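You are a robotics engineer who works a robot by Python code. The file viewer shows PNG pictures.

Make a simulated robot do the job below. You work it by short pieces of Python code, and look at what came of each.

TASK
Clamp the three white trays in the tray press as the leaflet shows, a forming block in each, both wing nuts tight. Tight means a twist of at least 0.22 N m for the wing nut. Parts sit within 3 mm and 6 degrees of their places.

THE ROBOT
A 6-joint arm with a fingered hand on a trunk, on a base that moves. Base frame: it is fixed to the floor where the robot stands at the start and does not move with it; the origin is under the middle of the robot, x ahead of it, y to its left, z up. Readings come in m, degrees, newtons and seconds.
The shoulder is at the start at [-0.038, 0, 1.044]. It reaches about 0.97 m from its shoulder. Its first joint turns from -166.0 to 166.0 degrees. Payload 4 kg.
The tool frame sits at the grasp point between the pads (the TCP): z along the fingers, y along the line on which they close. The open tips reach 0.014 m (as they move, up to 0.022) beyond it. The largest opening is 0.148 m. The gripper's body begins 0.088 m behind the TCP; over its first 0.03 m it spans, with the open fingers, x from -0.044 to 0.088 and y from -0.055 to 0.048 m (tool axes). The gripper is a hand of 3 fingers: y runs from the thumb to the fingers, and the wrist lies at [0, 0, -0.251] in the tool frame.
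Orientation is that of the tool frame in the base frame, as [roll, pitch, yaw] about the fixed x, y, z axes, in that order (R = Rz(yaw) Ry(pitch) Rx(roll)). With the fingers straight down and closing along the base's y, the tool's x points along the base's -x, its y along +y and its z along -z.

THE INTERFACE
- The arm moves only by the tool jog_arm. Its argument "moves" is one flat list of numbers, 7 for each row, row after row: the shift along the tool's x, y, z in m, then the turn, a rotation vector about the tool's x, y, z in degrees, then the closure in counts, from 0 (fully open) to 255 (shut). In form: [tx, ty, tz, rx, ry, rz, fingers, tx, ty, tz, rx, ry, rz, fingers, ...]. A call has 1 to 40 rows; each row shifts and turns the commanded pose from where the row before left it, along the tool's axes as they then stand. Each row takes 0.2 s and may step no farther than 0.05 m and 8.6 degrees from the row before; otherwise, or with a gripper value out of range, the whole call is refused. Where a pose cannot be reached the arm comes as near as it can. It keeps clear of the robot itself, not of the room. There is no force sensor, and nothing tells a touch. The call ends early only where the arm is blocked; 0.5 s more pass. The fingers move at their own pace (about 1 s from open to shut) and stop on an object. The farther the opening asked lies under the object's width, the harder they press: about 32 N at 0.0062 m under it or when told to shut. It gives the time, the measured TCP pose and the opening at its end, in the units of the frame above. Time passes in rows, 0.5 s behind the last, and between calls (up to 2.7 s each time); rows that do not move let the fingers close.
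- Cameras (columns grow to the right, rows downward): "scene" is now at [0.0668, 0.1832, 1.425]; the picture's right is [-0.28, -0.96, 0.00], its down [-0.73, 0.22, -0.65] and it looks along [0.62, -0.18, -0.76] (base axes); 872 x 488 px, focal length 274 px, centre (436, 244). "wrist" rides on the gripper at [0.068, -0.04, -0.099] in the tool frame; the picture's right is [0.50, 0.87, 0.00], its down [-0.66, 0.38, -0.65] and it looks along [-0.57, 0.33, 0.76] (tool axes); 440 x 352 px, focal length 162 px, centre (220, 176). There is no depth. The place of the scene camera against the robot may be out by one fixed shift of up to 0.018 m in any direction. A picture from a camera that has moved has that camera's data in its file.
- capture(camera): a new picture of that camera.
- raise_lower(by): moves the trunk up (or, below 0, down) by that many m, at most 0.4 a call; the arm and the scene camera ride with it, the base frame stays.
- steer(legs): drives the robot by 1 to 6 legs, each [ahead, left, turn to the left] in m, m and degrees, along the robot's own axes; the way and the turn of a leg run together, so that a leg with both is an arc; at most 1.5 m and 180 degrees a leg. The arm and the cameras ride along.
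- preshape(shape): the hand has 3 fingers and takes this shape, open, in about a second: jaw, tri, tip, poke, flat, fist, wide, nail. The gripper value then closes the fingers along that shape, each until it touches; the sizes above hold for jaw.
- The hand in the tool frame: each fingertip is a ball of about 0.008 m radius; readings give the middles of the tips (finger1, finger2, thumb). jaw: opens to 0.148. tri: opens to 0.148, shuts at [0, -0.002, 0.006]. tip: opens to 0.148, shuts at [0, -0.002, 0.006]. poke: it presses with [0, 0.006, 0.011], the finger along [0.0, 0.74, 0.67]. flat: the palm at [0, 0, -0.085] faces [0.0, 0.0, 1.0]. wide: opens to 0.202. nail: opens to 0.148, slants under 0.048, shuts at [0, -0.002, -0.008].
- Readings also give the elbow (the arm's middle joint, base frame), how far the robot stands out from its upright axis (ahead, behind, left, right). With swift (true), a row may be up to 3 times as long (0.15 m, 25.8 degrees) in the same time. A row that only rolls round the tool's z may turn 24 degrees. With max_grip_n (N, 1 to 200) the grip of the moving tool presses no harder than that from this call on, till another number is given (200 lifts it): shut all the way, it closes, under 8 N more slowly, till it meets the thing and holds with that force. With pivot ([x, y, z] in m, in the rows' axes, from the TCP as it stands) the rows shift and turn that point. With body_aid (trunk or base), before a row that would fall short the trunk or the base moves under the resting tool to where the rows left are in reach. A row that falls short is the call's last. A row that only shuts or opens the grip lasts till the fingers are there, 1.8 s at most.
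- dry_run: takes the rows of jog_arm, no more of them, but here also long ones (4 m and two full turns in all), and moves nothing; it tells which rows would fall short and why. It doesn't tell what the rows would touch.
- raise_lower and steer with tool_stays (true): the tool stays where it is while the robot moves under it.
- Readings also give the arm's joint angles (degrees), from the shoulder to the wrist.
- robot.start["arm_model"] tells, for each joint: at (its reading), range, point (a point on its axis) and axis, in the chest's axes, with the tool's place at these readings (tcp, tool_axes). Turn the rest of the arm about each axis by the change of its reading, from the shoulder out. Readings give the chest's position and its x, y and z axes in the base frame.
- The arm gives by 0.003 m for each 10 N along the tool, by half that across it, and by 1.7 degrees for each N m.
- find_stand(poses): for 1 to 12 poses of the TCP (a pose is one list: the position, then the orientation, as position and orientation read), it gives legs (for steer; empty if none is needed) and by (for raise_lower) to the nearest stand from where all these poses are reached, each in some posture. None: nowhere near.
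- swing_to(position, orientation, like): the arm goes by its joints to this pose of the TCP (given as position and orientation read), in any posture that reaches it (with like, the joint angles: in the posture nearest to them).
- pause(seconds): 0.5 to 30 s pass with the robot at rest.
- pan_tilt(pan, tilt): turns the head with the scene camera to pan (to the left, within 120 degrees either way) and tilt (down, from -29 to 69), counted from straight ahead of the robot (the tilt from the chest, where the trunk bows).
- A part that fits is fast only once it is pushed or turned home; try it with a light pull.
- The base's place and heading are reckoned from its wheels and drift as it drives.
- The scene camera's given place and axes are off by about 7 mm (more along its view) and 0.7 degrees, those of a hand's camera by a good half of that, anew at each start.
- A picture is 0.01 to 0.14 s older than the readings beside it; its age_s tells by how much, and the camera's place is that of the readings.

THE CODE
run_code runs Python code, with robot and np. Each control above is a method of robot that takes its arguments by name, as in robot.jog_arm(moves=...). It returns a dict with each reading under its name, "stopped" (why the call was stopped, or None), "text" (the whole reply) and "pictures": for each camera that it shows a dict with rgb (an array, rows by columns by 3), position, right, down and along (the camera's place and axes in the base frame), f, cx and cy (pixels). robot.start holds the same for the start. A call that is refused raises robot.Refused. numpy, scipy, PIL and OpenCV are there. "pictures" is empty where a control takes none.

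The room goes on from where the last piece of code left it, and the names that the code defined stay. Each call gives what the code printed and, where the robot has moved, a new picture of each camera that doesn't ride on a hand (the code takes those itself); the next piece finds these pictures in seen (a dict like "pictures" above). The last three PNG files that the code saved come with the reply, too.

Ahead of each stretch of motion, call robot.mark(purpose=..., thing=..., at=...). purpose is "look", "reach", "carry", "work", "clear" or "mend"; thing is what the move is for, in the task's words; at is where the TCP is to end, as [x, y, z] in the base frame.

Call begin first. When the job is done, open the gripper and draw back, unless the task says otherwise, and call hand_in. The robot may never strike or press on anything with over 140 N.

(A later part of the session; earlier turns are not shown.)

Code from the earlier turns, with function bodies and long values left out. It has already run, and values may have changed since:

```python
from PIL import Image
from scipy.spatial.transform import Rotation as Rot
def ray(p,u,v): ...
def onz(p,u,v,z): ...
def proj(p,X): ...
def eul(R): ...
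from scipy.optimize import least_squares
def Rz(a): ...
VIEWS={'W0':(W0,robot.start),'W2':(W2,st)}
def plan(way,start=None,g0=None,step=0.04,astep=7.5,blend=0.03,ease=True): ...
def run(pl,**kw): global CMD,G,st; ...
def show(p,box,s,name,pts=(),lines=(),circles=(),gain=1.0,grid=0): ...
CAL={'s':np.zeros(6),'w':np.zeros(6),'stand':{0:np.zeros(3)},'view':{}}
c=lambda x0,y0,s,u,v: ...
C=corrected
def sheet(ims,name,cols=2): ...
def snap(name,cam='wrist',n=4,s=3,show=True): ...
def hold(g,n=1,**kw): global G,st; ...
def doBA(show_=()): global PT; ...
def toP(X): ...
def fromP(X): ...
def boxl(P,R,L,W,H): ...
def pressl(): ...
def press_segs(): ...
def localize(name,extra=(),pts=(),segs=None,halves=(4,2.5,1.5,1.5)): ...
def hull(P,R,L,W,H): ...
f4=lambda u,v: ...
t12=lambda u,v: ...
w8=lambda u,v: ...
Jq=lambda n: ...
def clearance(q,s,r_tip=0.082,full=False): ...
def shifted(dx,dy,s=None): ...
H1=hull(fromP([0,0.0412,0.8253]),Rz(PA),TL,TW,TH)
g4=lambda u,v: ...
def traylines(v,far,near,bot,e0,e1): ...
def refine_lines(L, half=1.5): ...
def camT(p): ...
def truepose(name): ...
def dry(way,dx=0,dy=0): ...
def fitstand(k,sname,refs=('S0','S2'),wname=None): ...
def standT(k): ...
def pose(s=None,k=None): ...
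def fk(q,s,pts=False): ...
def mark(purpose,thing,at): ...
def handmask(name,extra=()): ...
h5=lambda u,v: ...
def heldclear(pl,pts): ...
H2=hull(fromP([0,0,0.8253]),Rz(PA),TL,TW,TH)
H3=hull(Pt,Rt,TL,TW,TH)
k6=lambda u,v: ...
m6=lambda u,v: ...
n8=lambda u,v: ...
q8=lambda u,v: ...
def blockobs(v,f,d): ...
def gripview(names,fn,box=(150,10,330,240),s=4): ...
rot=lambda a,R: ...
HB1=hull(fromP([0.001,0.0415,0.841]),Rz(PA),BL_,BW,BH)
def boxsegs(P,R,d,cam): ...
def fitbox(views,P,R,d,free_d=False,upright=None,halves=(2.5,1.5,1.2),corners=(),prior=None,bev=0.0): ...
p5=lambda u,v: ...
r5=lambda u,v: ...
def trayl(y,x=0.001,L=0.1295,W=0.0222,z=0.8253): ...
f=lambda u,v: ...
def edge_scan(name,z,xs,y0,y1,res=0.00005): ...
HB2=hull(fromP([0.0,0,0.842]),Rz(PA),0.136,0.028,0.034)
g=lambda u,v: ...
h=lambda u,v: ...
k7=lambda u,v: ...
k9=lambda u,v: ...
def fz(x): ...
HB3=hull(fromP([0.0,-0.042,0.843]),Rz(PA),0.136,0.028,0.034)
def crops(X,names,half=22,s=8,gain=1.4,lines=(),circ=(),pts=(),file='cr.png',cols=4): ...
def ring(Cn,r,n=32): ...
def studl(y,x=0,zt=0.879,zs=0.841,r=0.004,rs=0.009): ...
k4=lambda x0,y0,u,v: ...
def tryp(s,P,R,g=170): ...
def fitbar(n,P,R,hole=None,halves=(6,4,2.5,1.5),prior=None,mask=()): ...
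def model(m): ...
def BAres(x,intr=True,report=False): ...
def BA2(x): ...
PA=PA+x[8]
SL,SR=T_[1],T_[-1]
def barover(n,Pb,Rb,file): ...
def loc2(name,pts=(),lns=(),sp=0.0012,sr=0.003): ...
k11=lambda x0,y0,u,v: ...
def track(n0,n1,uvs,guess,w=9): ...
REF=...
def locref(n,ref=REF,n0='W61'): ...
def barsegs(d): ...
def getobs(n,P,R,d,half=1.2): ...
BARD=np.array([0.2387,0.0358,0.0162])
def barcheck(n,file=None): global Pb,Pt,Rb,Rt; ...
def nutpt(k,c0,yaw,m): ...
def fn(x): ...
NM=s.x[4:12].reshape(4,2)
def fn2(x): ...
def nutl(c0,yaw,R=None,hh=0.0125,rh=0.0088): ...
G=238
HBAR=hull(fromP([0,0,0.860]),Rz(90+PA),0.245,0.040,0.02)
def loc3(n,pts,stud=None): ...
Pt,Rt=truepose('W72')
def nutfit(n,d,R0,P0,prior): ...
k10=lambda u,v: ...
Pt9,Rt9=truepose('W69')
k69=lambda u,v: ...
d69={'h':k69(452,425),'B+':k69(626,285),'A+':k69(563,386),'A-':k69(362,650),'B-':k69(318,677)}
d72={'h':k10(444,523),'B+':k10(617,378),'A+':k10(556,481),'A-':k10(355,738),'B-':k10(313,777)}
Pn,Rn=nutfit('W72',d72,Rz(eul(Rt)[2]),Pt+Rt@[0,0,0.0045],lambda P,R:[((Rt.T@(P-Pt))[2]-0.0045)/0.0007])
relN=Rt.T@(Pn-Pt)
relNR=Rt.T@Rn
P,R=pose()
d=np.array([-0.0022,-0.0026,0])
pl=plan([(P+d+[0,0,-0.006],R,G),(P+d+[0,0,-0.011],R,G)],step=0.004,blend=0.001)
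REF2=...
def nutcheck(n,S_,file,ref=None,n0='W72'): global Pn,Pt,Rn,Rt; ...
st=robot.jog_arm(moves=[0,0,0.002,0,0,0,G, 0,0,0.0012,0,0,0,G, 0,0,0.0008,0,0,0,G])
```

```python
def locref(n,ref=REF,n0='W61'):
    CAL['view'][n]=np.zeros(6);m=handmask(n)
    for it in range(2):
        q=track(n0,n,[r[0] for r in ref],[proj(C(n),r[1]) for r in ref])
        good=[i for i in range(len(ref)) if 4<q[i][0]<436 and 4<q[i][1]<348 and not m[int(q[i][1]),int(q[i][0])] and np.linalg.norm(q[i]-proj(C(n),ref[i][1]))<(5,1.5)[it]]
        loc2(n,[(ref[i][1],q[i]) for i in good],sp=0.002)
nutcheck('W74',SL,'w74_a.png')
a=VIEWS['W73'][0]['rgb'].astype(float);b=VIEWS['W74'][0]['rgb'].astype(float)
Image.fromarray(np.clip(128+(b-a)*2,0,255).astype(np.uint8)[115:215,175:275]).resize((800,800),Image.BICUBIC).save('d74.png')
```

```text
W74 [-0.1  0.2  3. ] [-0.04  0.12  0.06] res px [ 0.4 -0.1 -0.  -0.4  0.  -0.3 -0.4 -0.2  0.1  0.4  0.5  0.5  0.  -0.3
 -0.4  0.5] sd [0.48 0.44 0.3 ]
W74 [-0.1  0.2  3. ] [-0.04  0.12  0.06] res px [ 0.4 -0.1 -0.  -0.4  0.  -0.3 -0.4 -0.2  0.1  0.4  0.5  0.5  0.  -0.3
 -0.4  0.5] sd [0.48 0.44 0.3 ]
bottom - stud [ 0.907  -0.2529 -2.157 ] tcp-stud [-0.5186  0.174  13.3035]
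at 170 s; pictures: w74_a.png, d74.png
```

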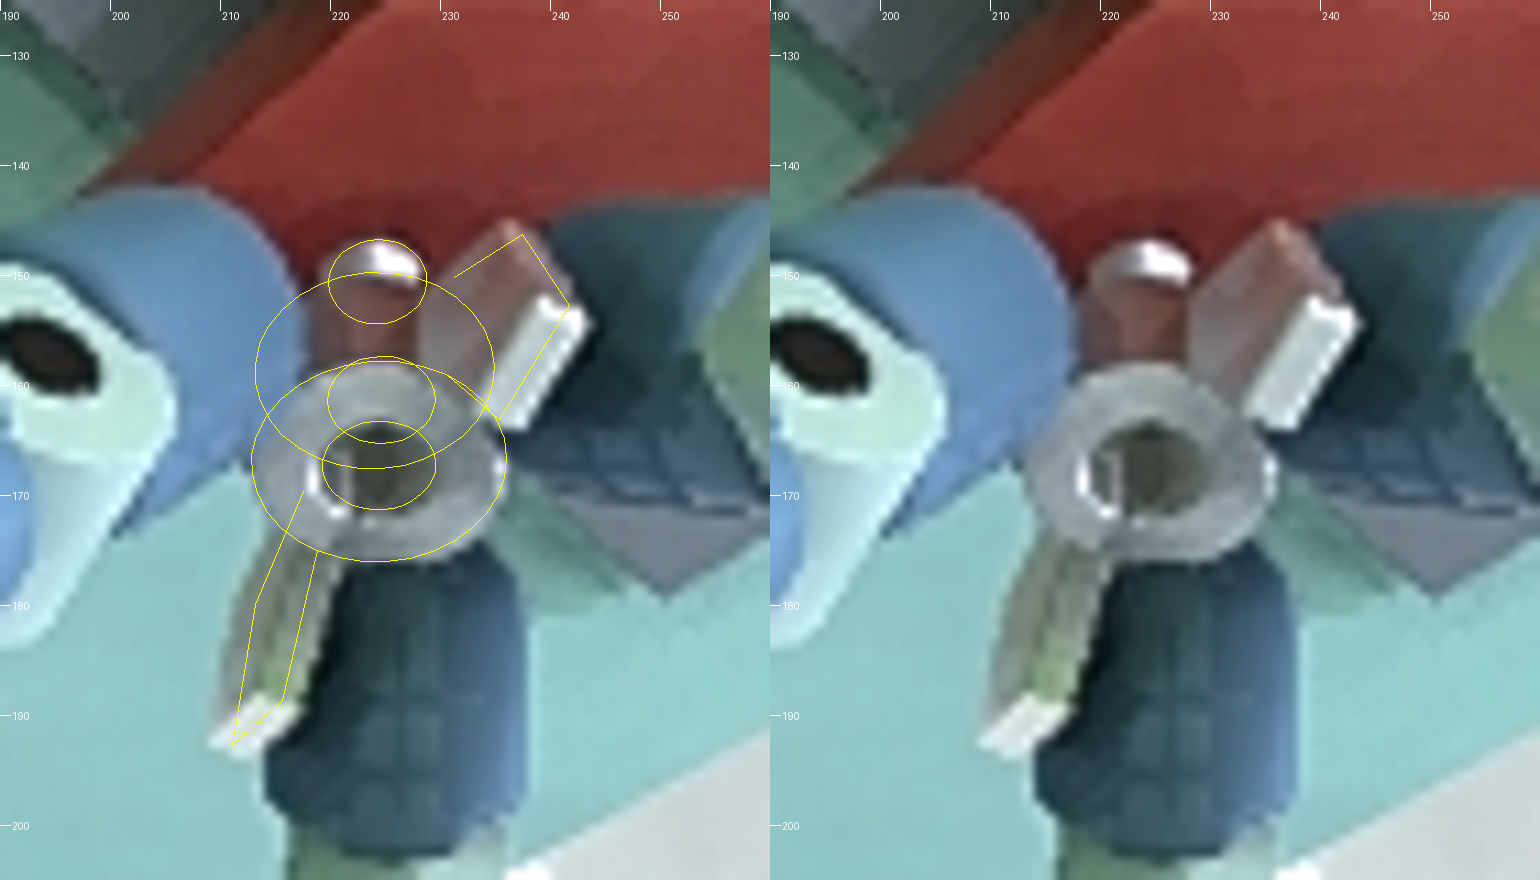

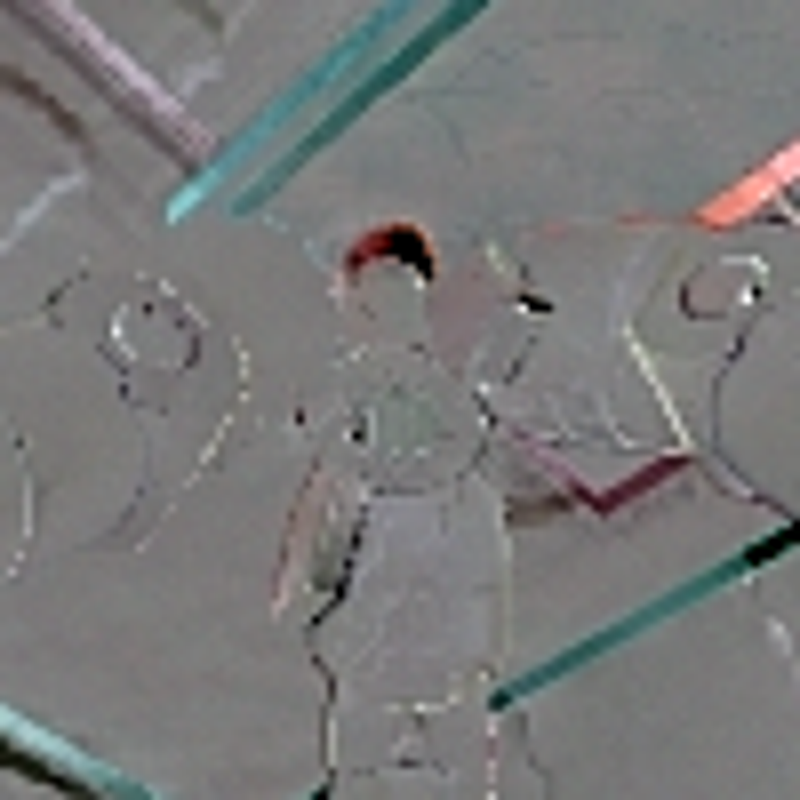

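```python
rows=[]
ang=[8,16]+[20]*13+[11,5]
dz=[0.0006,0.0005]+[0.00008]*15
for a,z in zip(ang,dz):rows+=[0,0,z,0,0,a,G]
try:
    st=robot.jog_arm(moves=rows,pivot=[0.0003,-0.001,0]);print(st['stopped'],st['position'],st['orientation'],st['fingertips'],st['joint angles'],st['clock'])
    snap('W75')
    Pt,Rt=truepose('W75');print((Pt-SL)*1000)
    show(C('W75'),(190,125,260,205),11,'w75_a.png',gain=1.6,grid=10,lines=nutl(Pt+Rt@relN,0,Rt@relNR,0.011,0.009))
except robot.Refused as e:print('refused',e)
```

```text
None [0.5182, 0.394, 0.8841] [-179.5, 0.3, -15.3] [[0.0124, 0.0082, 0.0054], [-0.0121, 0.008, 0.0046], [0.0008, -0.0158, 0.005]] [-45.3, 41.5, 0.0, 104.3, -4.8, 31.2, 154.9] 174.2
[ 0.451  -2.0241  8.7906]
at 174 s; pictures: scene, W75.png, w75_a.png
```

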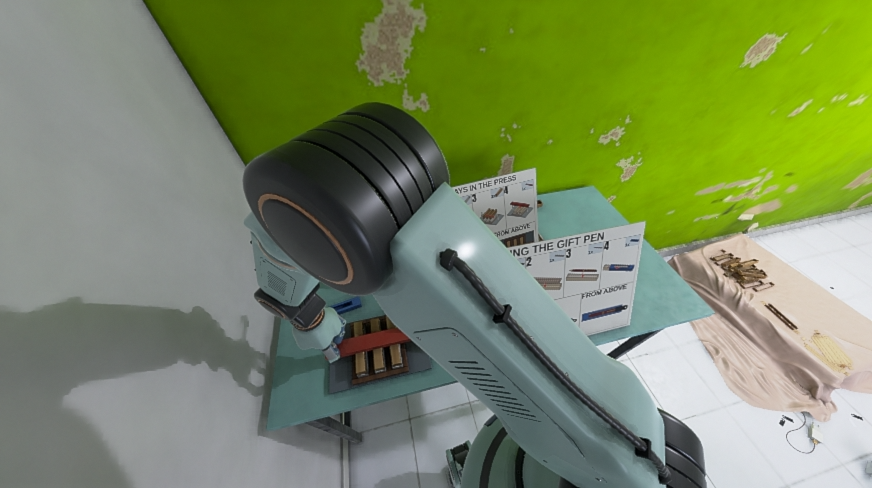

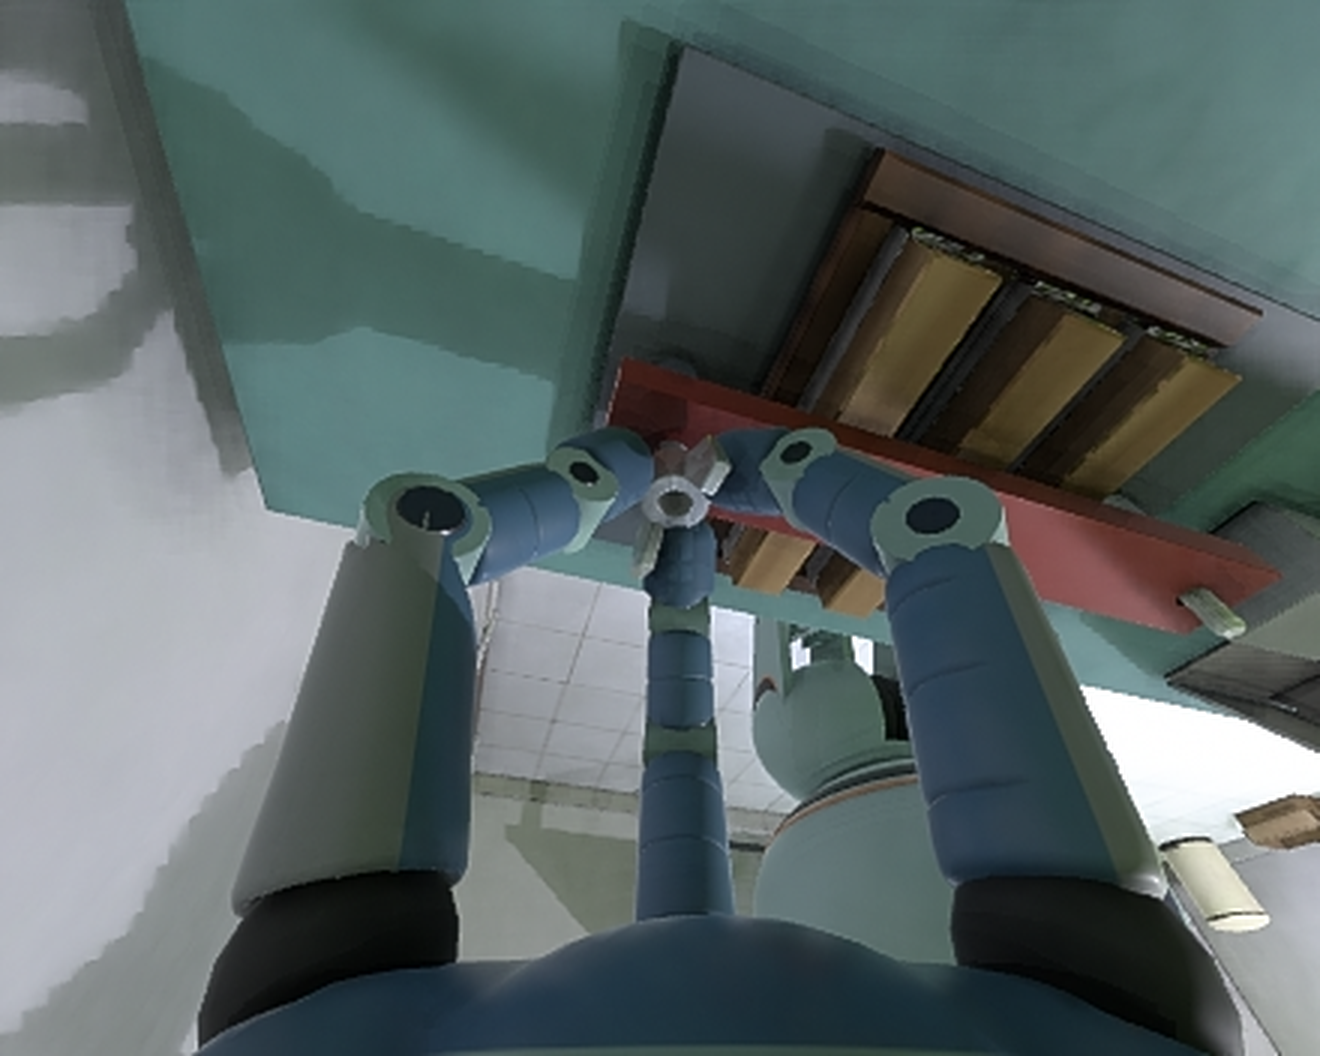

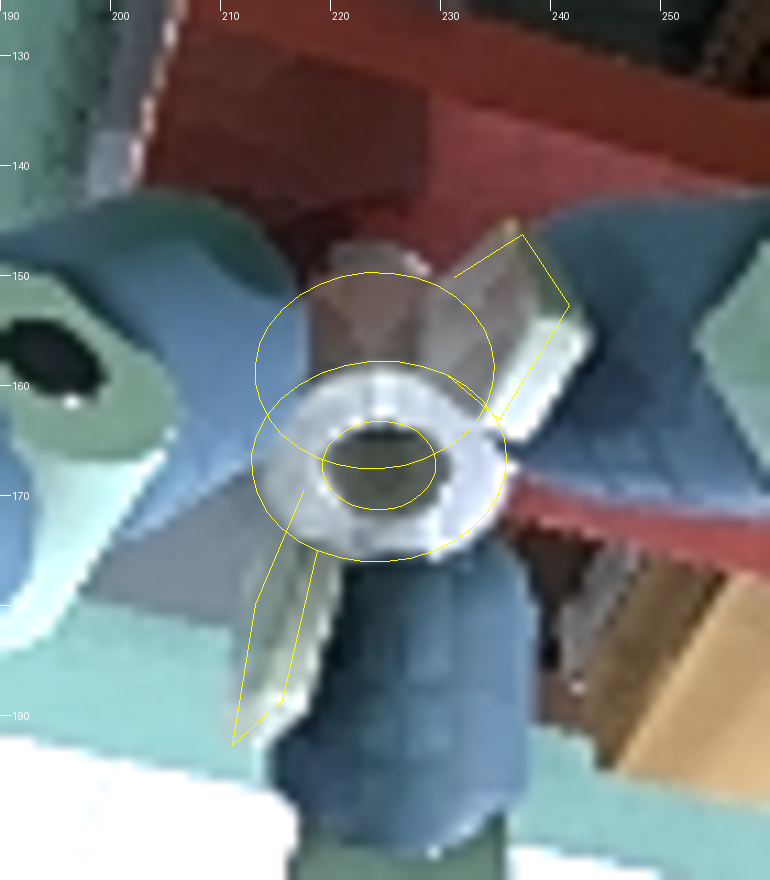

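```python
loc3('W75',[(PT['plateBL'],g(684,45)),(PT['frameBL'],g(882,148)),(PT['frameBR'],g(1263,311)),(SR,g(1236,628))])
Pt,Rt=truepose('W75');print((Pt-SL)*1000,eul(Rt))
sheet([show(C(n),(203,138,251,200),14,None,gain=gn,grid=10) for n,gn in(('W74',1.7),('W75',1.4))],'w75_b.png')
```

```text
W75 corr mm [-2.2  1.   1.3] deg [ 0.05  0.08 -0.12] n [ 0  9 69 35  0  1 41 14] med 0.29 sd [0.42 0.36 0.48]
   [-0.3 -0.4]
   [0.7 0.8]
   [-0.  -0.4]
   [-0.4  0.8]
[-1.937  -0.8194 10.1635] [-179.4208    0.2027  -15.421 ]
at 174 s; pictures: w75_b.png
```

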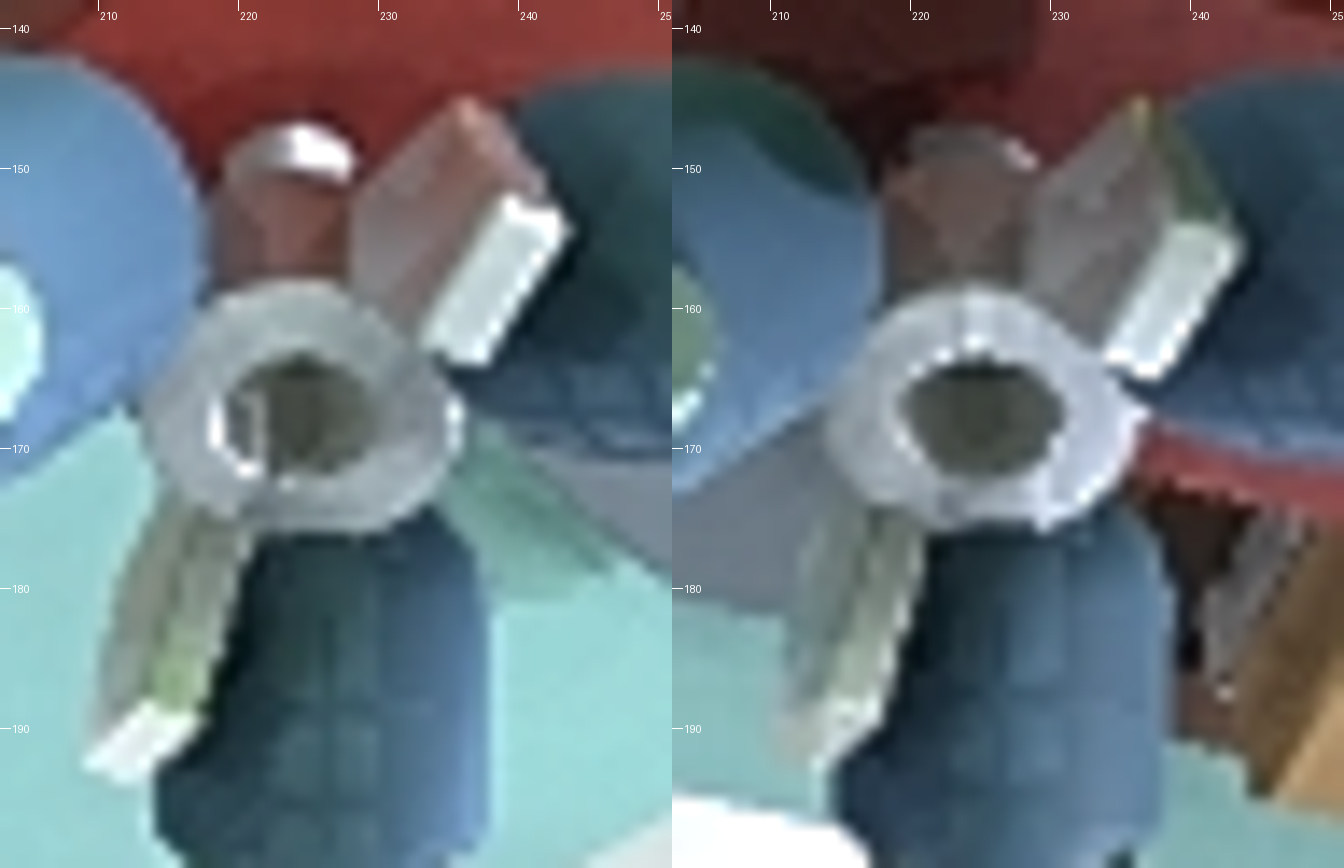

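```python
k14=lambda u,v:c(203,138,14,u,v)
d74={'h':k14(303,410),'B+':k14(537,207),'A+':k14(455,355),'A-':k14(168,708),'B-':k14(105,775)}
d75={'h':k14(310,412),'B+':k14(537,230),'A+':k14(457,368),'A-':k14(180,700),'B-':k14(125,765)}
for n,d in(('W74',d74),('W75',d75)):
    Pt,Rt=truepose(n)
    Pn,Rn=nutfit(n,d,Rz(eul(Rt)[2]),Pt+Rt@[0,0,0.0045],lambda P,R:[((Rt.T@(P-Pt))[2]-0.0045)/0.001]);print(n,'axis',np.degrees(Rn[:2,2]).round(1),eul(Rn),'tool',Rt.T@(Pn-Pt),'top-stud',(Pn-SL)*1000,'bottom',(Pn-Rn[:,2]*0.011-SL)*1000)
show(C('W75'),(190,125,260,205),11,'w75_c.png',gain=1.6,grid=10,lines=nutl(Pn,0,Rn,0.011,0.009)+[ring(SL,0.004),ring(SL-[0,0,0.0164],0.004)])
```

```text
res [-0.3  0.4  0.3 -0.  -0.3 -0.2  0.2  0.2  0.1 -0.4]
W74 axis [ 0.6 -0. ] [ -0.5746   0.1896 -75.4065] tool [ 0.0007 -0.0011  0.0042] top-stud [ 0.7431 -0.1861  9.111 ] bottom [ 0.6272 -0.1786 -1.8884]
res [-0.   0.2  0.3 -0.3 -0.3  0.1  0.2  0.5 -0.2 -0.4]
W75 axis [-2.8  0.3] [  0.3804  -2.7535 -14.3836] tool [ 0.0005 -0.0003  0.0049] top-stud [-1.3665 -0.5777  5.2398] bottom [-0.8365 -0.6382 -5.7473]
at 174 s; pictures: w75_c.png
```

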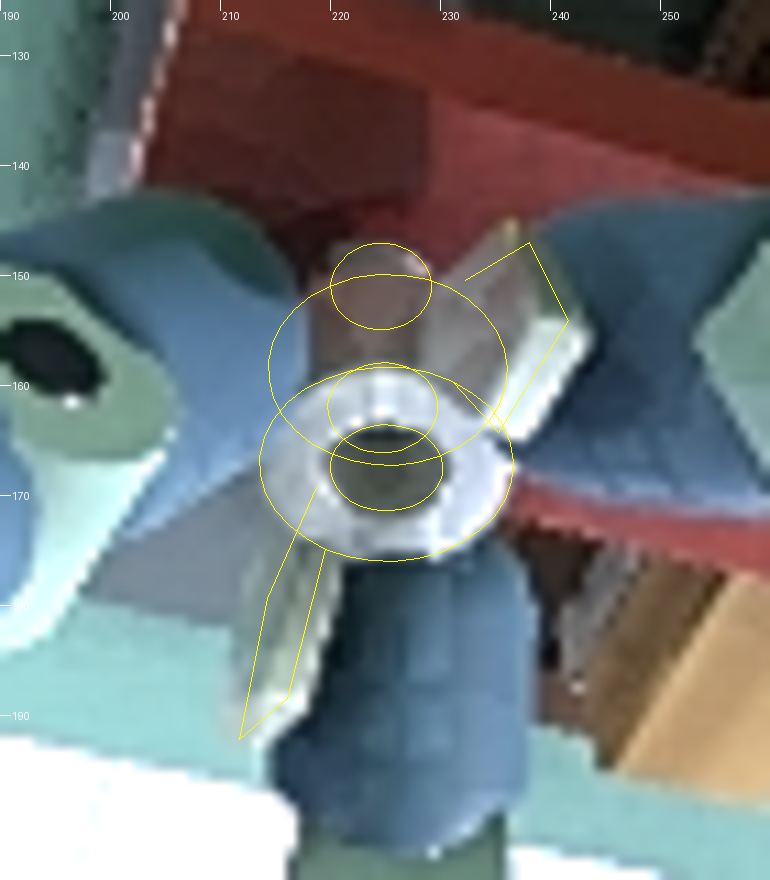

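```python
hold(150,2)
snap('W76',show=False)
REF3=[(uv,onz(C('W75'),*uv,z)) for uv,z in[(g(684,45),0.8088),(g(882,148),0.8174),(g(1263,311),0.8174),(g(860,205),0.8174),(g(624,360),0.842),(g(1002,278),0.842),(g(1240,378),0.842),(g(1123,340),0.842),(g(1280,574),0.8582),(g(1236,628),0.8746)]]
locref('W76',REF3,'W75');Pt,Rt=truepose('W76');print((Pt-SL)*1000,eul(Rt))
sheet([show(C('W76'),(200,135,254,200),14,None,gain=1.4,grid=10,lines=L) for L in([],nutl(Pn,0,Rn,0.011,0.009)+[ring(SL,0.004),ring(SL-[0,0,0.0164],0.004)])],'w76_b.png')
```

```text
t 175.5 stopped None pos [0.5183, 0.3939, 0.8842] [-179.5, 0.0, -15.1] open 0.0607 tips [[0.0332, 0.0192, 0.0055], [-0.0335, 0.0194, 0.0056], [0.0005, -0.0387, 0.0056]]
W76 [-1.6 -0.5  0.7] [-0.02 -0.07 -0.25] res px [ 0.  -0.2  0.1 -0.1  0.1  0.2  0.   0.   0.   0.3 -0.2  0.2 -0.1 -0.
  0.4  0.  -0.2 -0.3] sd [0.4  0.32 0.44]
W76 [-1.6 -0.5  0.7] [-0.02 -0.07 -0.25] res px [ 0.  -0.2  0.1 -0.1  0.1  0.2  0.   0.   0.   0.3 -0.2  0.2 -0.1 -0.
  0.4  0.  -0.2 -0.3] sd [0.4  0.32 0.44]
[-1.8538 -0.8426 10.0656] [-179.5429    0.1396  -15.227 ]
at 176 s; pictures: scene, w76_b.png
```

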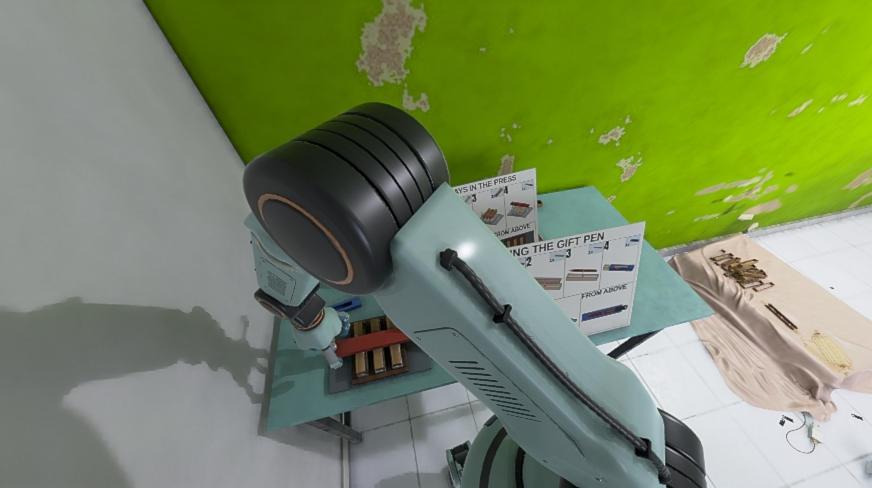

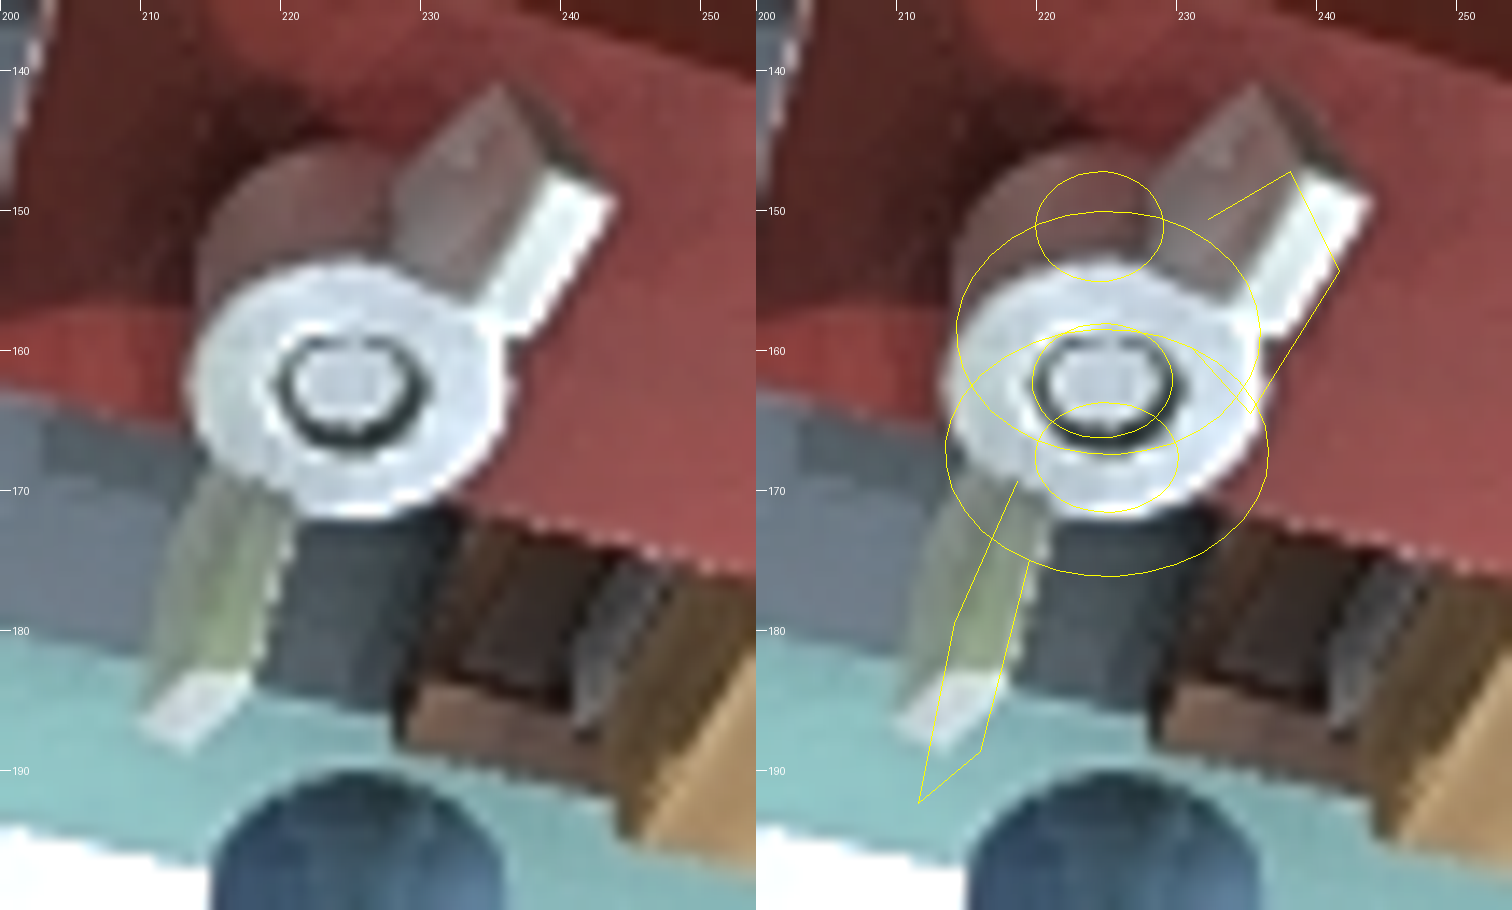

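```python
def roll(total,dz=0.0,g0=None,g1=None,shift=(0,0),mx=23.5,pivot=None,tail=0,**kw):
    """turn about the tool's z (positive = clockwise from above); shift is in the base frame"""
    global st,G
    g0=G if g0 is None else g0;g1=g0 if g1 is None else g1
    n=int(np.ceil(abs(total)/mx+0.9));w=np.ones(n)
    if n>2:w[0]=0.6;w[-1]=0.5
    w/=w.sum();R=pose()[1];rows=[]
    for i in range(n):
        d=R.T@np.array([shift[0],shift[1],0])*w[i];rows+=[d[0],d[1],dz*w[i],0,0,total*w[i],int(g0 if i<n-1 else g1)];R=R@Rz(total*w[i])
    rows+=[0,0,0,0,0,0,int(g1)]*tail
    if pivot is not None:kw['pivot']=pivot
    st=robot.jog_arm(moves=[float(v) for v in rows],**kw);G=int(g1)
    print('t',st['clock'],st['stopped'],pose()[0],st['orientation'],'tips',st['fingertips'],'J7',st['joint angles'][6])
def nutview(names,file,box=(196,135,256,200),s=12,gain=1.4):
    sheet([show(C(n),box,s,None,gain=gain,grid=10) for n in names],file)
roll(-180,0.004,160)
snap('W77',show=False)
roll(-120,0.003,165,168)
snap('W78',show=False)
nutview(['W77','W78'],'w78_a.png')
```

```text
t 177.7 None [0.5207 0.3989 0.8806] [179.6, -0.4, 164.9] tips [[0.0299, 0.0185, 0.0055], [-0.0307, 0.0165, 0.0059], [0.0001, -0.0359, 0.0055]] J7 -25.5
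t 179.5 None [0.5188 0.3985 0.8773] [-179.9, 0.5, -75.2] tips [[0.0297, 0.0169, 0.0052], [-0.0293, 0.0168, 0.0067], [0.0001, -0.0338, 0.0066]] J7 -144.9
at 179 s; pictures: scene, w78_a.png
```

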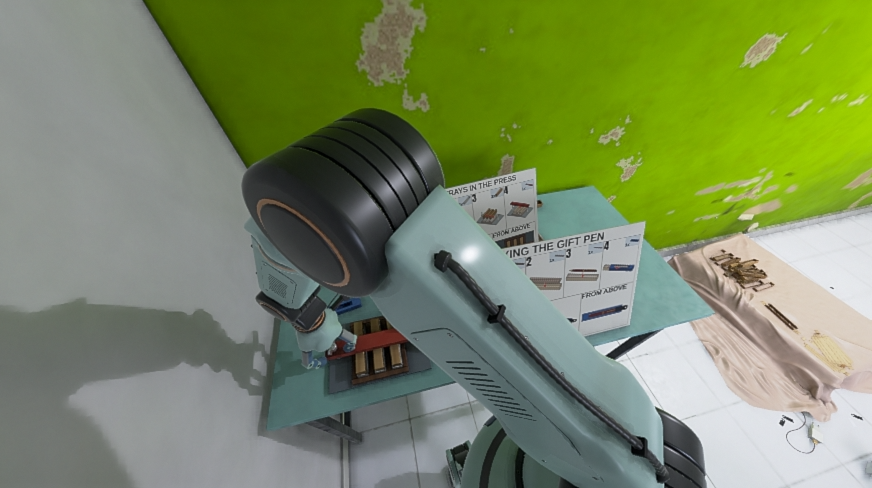

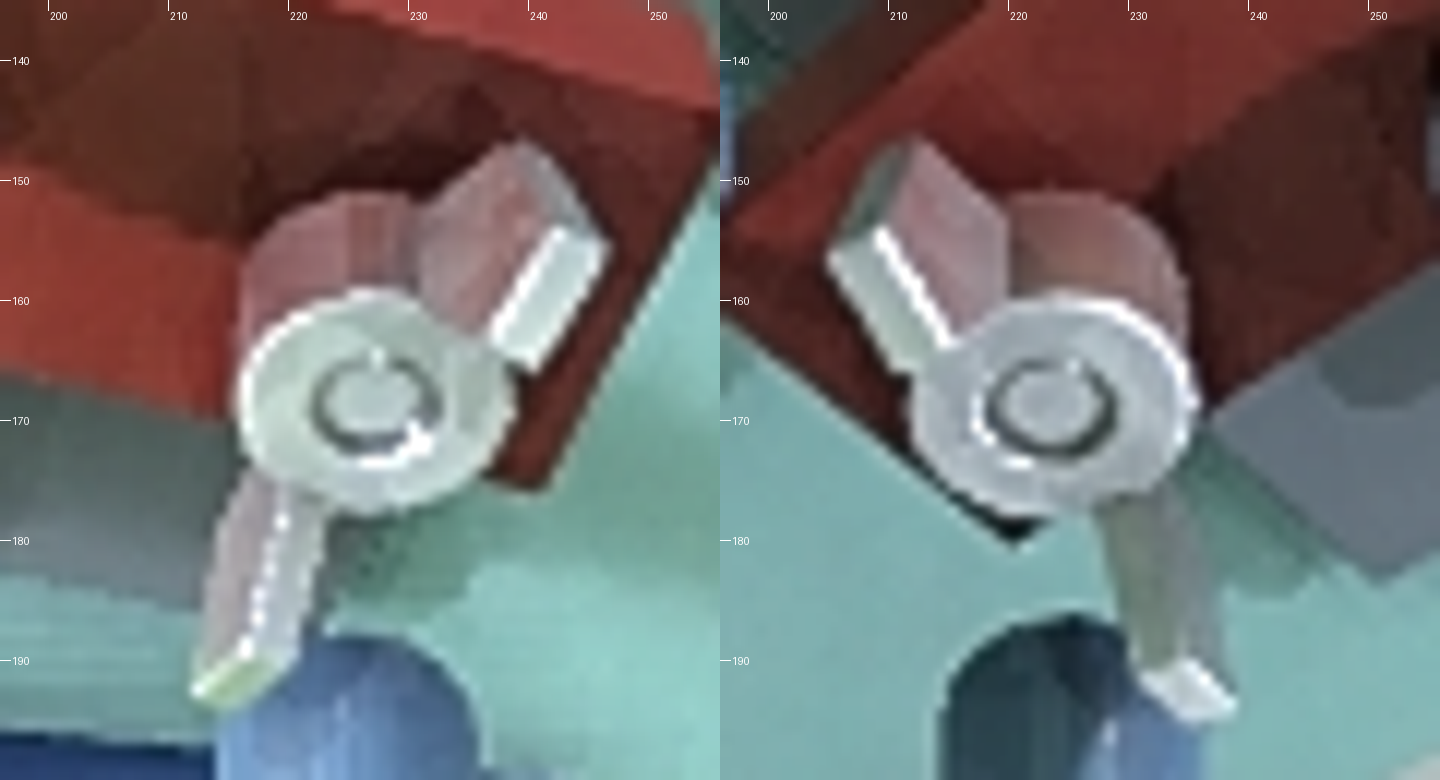

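```python
def intool(n,uv,z):
    Pt,Rt=truepose(n);o,d=ray(C(n),*uv);o=Rt.T@(o-Pt);d=Rt.T@d;return o+d*(z-o[2])/d[2]
A=[];b=[]
for n,uv,z in[('W76',(224.6,162.2),0.0101),('W77',(227.2,168.5),0.0061),('W78',(223.6,168.6),0.0031)]:
    t=intool(n,uv,z);R=truepose(n)[1];print(n,t*1000,R@t*1000)
    A.append(np.c_[R.T[:2,:2],np.eye(2)]);b.append(t[:2])
x=np.linalg.lstsq(np.vstack(A),np.concatenate(b),rcond=None)[0];print('stud from axis (base)',x[:2]*1000,'axis in tool',x[2:]*1000,(np.vstack(A)@x-np.concatenate(b))*1000)
```

```text
W76 [ 1.5936 -1.3469 10.1   ] [  1.8888   0.9652 -10.0928]
W77 [-0.2103  2.0362  6.1   ] [ 0.7169  1.9615 -6.086 ]
W78 [ 0.3002 -1.6202  3.1   ] [ 1.6403  0.1433 -3.1006]
stud from axis (base) [1.4344 1.269 ] axis in tool [0.8491 0.2612] [ 0.3063  0.0069  0.0042 -0.1768 -0.3105  0.1699]
at 179 s; pictures: none, as the robot has not moved
```

```python
AX=np.array([0.00085,0.00026])
R=pose()[1];d=R.T@[0.0014,0.0011,0]
st=robot.jog_arm(moves=[d[0],d[1],0,0,0,0,205]+[0,0,0,0,0,0,238]*3,max_grip_n=8);G=238;print(st['fingertips'])
roll(300,0.0012)
snap('W79',show=False)
hold(168,1)
snap('W80',show=False)
nutview(['W79','W80'],'w80_a.png')
```

```text
[[0.0126, 0.0077, 0.0046], [-0.0131, 0.0078, 0.0035], [-0.0002, -0.0144, 0.0044]]
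t 184.4 None [0.5189 0.3996 0.8759] [-179.5, 0.1, -15.4] tips [[0.0132, 0.0069, 0.0038], [-0.0137, 0.0059, 0.0043], [-0.0002, -0.0144, 0.0044]] J7 155.1
t 185.8 stopped None pos [0.5187, 0.3936, 0.8755] [-179.6, 0.0, -15.1] open 0.0505 tips [[0.0292, 0.0156, 0.006], [-0.0292, 0.0169, 0.0049], [0.0003, -0.0344, 0.0065]]
at 186 s; pictures: scene, w80_a.png
```

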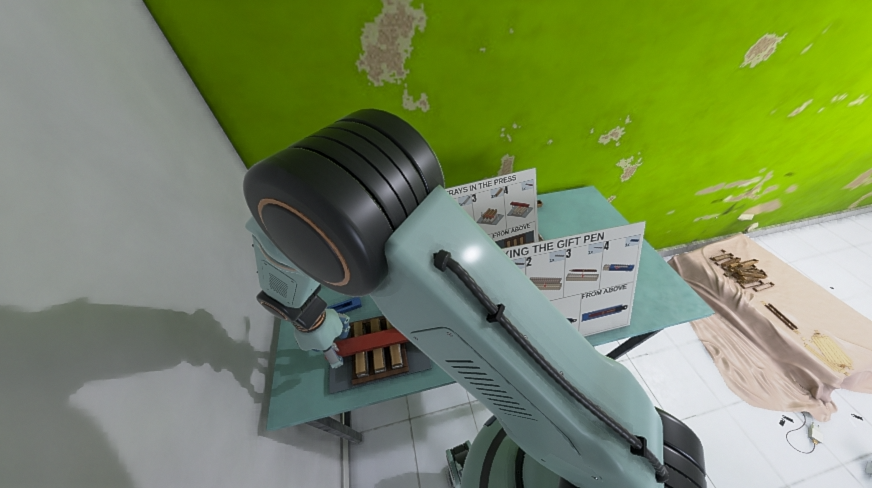

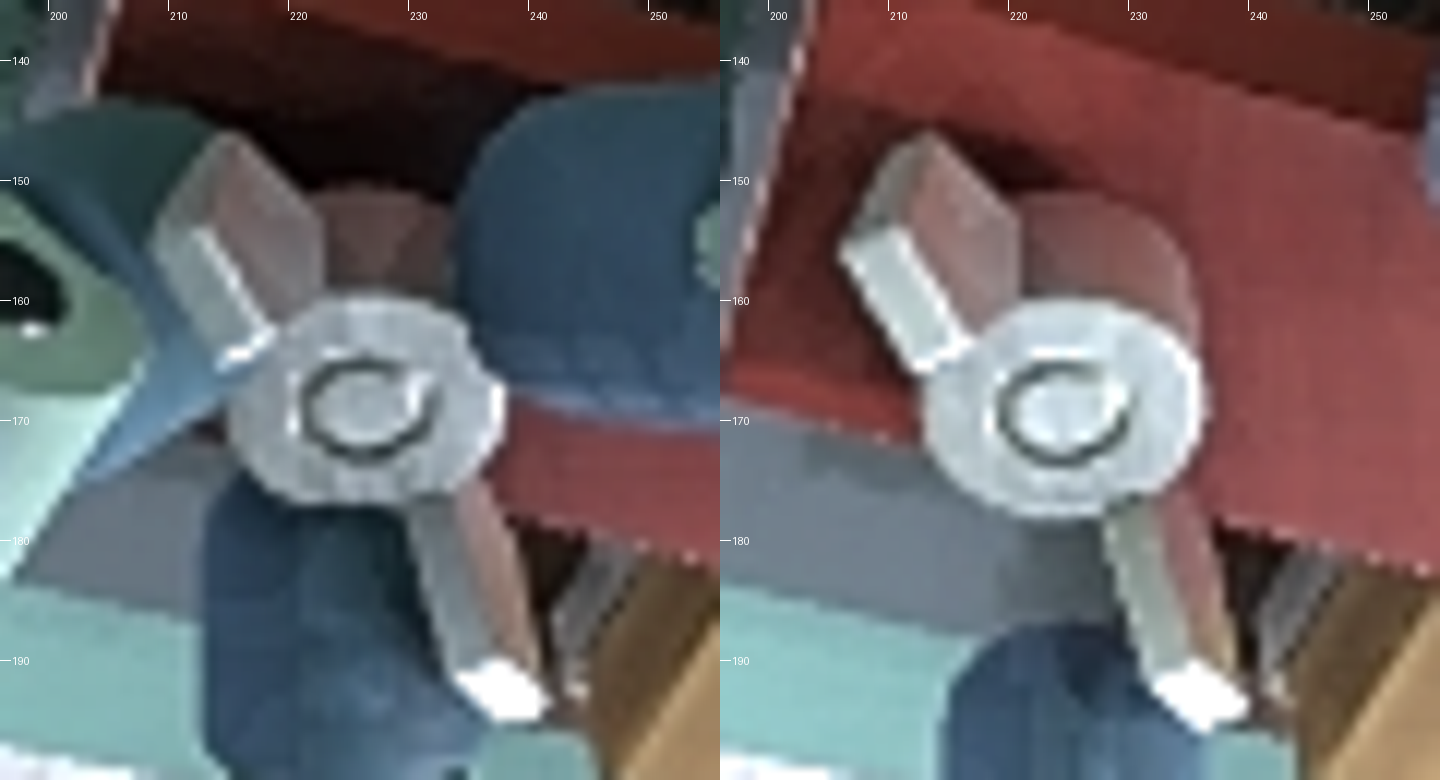

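```python
roll(-300,-0.0008,168,168,shift=(0.0002,0.0003))
snap('W81',show=False)
nutview(['W78','W81'],'w81_a.png',box=(205,148,245,188),s=19)
nutview(['W76','W80'],'w81_b.png',box=(205,143,245,183),s=19,gain=1.0)
```

```text
t 189.2 None [0.5201 0.4002 0.8771] [180.0, 0.3, -75.1] tips [[0.0292, 0.0156, 0.006], [-0.0292, 0.0169, 0.0049], [0.0003, -0.0344, 0.0065]] J7 -145.0
at 189 s; pictures: scene, w81_a.png, w81_b.png
```

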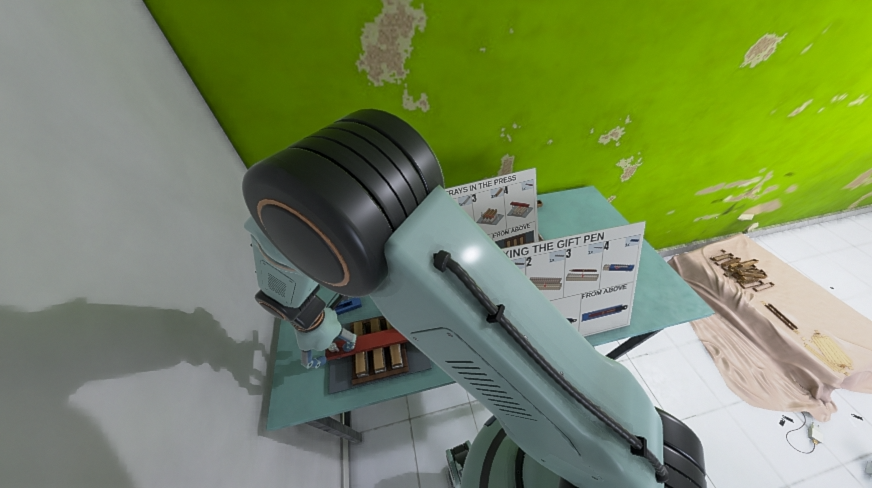

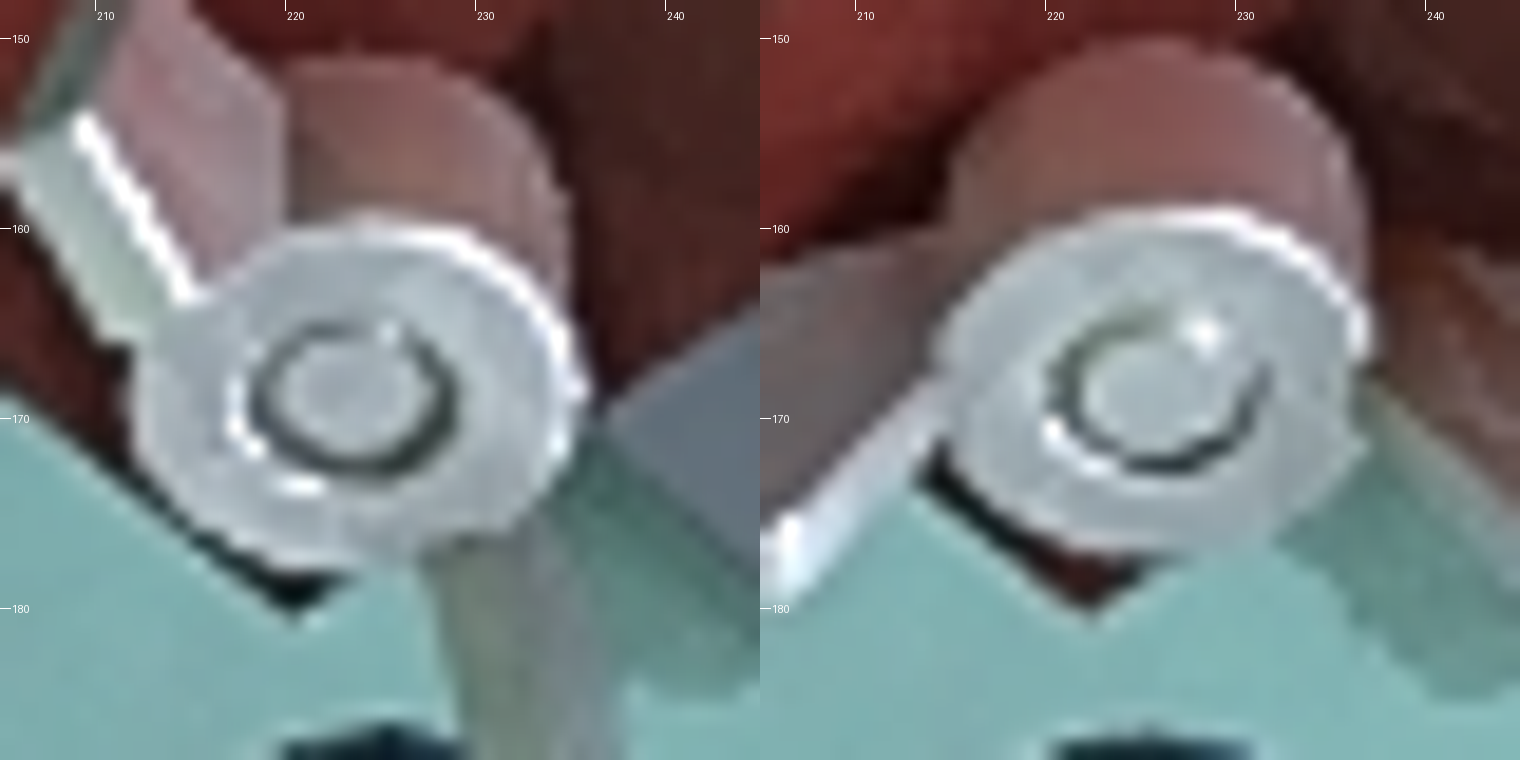

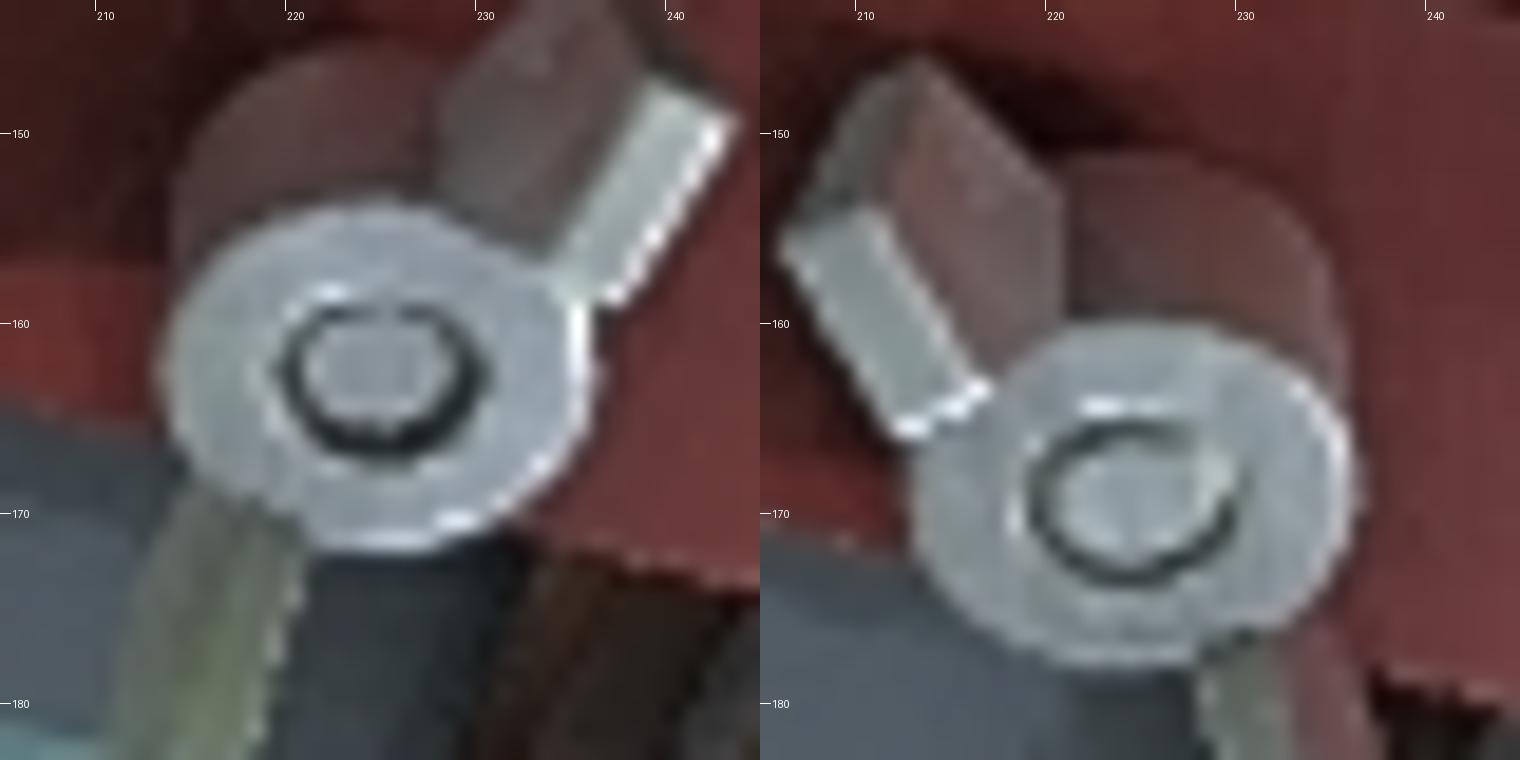

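```python
for n in('W77','W78','W80','W81'):
    CAL['view'][n]=np.zeros(6)
    localize(n,[H1,H2,H3,HB1,HB2,HB3,HBAR,hull(SL+[0,0,0.012],np.eye(3),0.05,0.05,0.03)],pts=[(SL,{'W77':(227.2,168.5),'W78':(223.4,168.6),'W80':(224.5,169.2),'W81':(225.8,168.5)}[n])],halves=(3,2,1.5,1.2))
ims=[show(C(n),(150,90,300,215),5,None,gain=1.5,grid=10,lines=boxl(fromP([0,0,0.8582]),Rz(90+PA),*BARD)+press_segs()+nutl(SL+[0,0,0.0003 if n<'W79' else -0.0007],0,None,0.011,0.009)[:2]) for n in('W76','W77','W78','W81')]
sheet(ims,'gap_a.png')
```

```text
W77 corr mm [-1.1 -0.5  0.5] deg [0.05 0.1  0.02] n [25  5 12 27 13  0  1 28] med 0.27 sd [0.41 0.36 0.35]
W78 corr mm [-1.4  0.9  1.1] deg [ 0.14  0.07 -0.02] n [ 2  0 28 19  7  0  8 25] med 0.1 sd [0.42 0.42 0.35]
W80 corr mm [-1.  -0.4  0.3] deg [0.   0.05 0.01] n [ 0 10 68 31  0  1 42 14] med 0.13 sd [0.44 0.3  0.41]
W81 corr mm [-0.5 -0.   0.6] deg [ 0.07 -0.03 -0.03] n [ 1  0 28 18  7  0  9 23] med 0.19 sd [0.42 0.42 0.36]
at 189 s; pictures: gap_a.png
```

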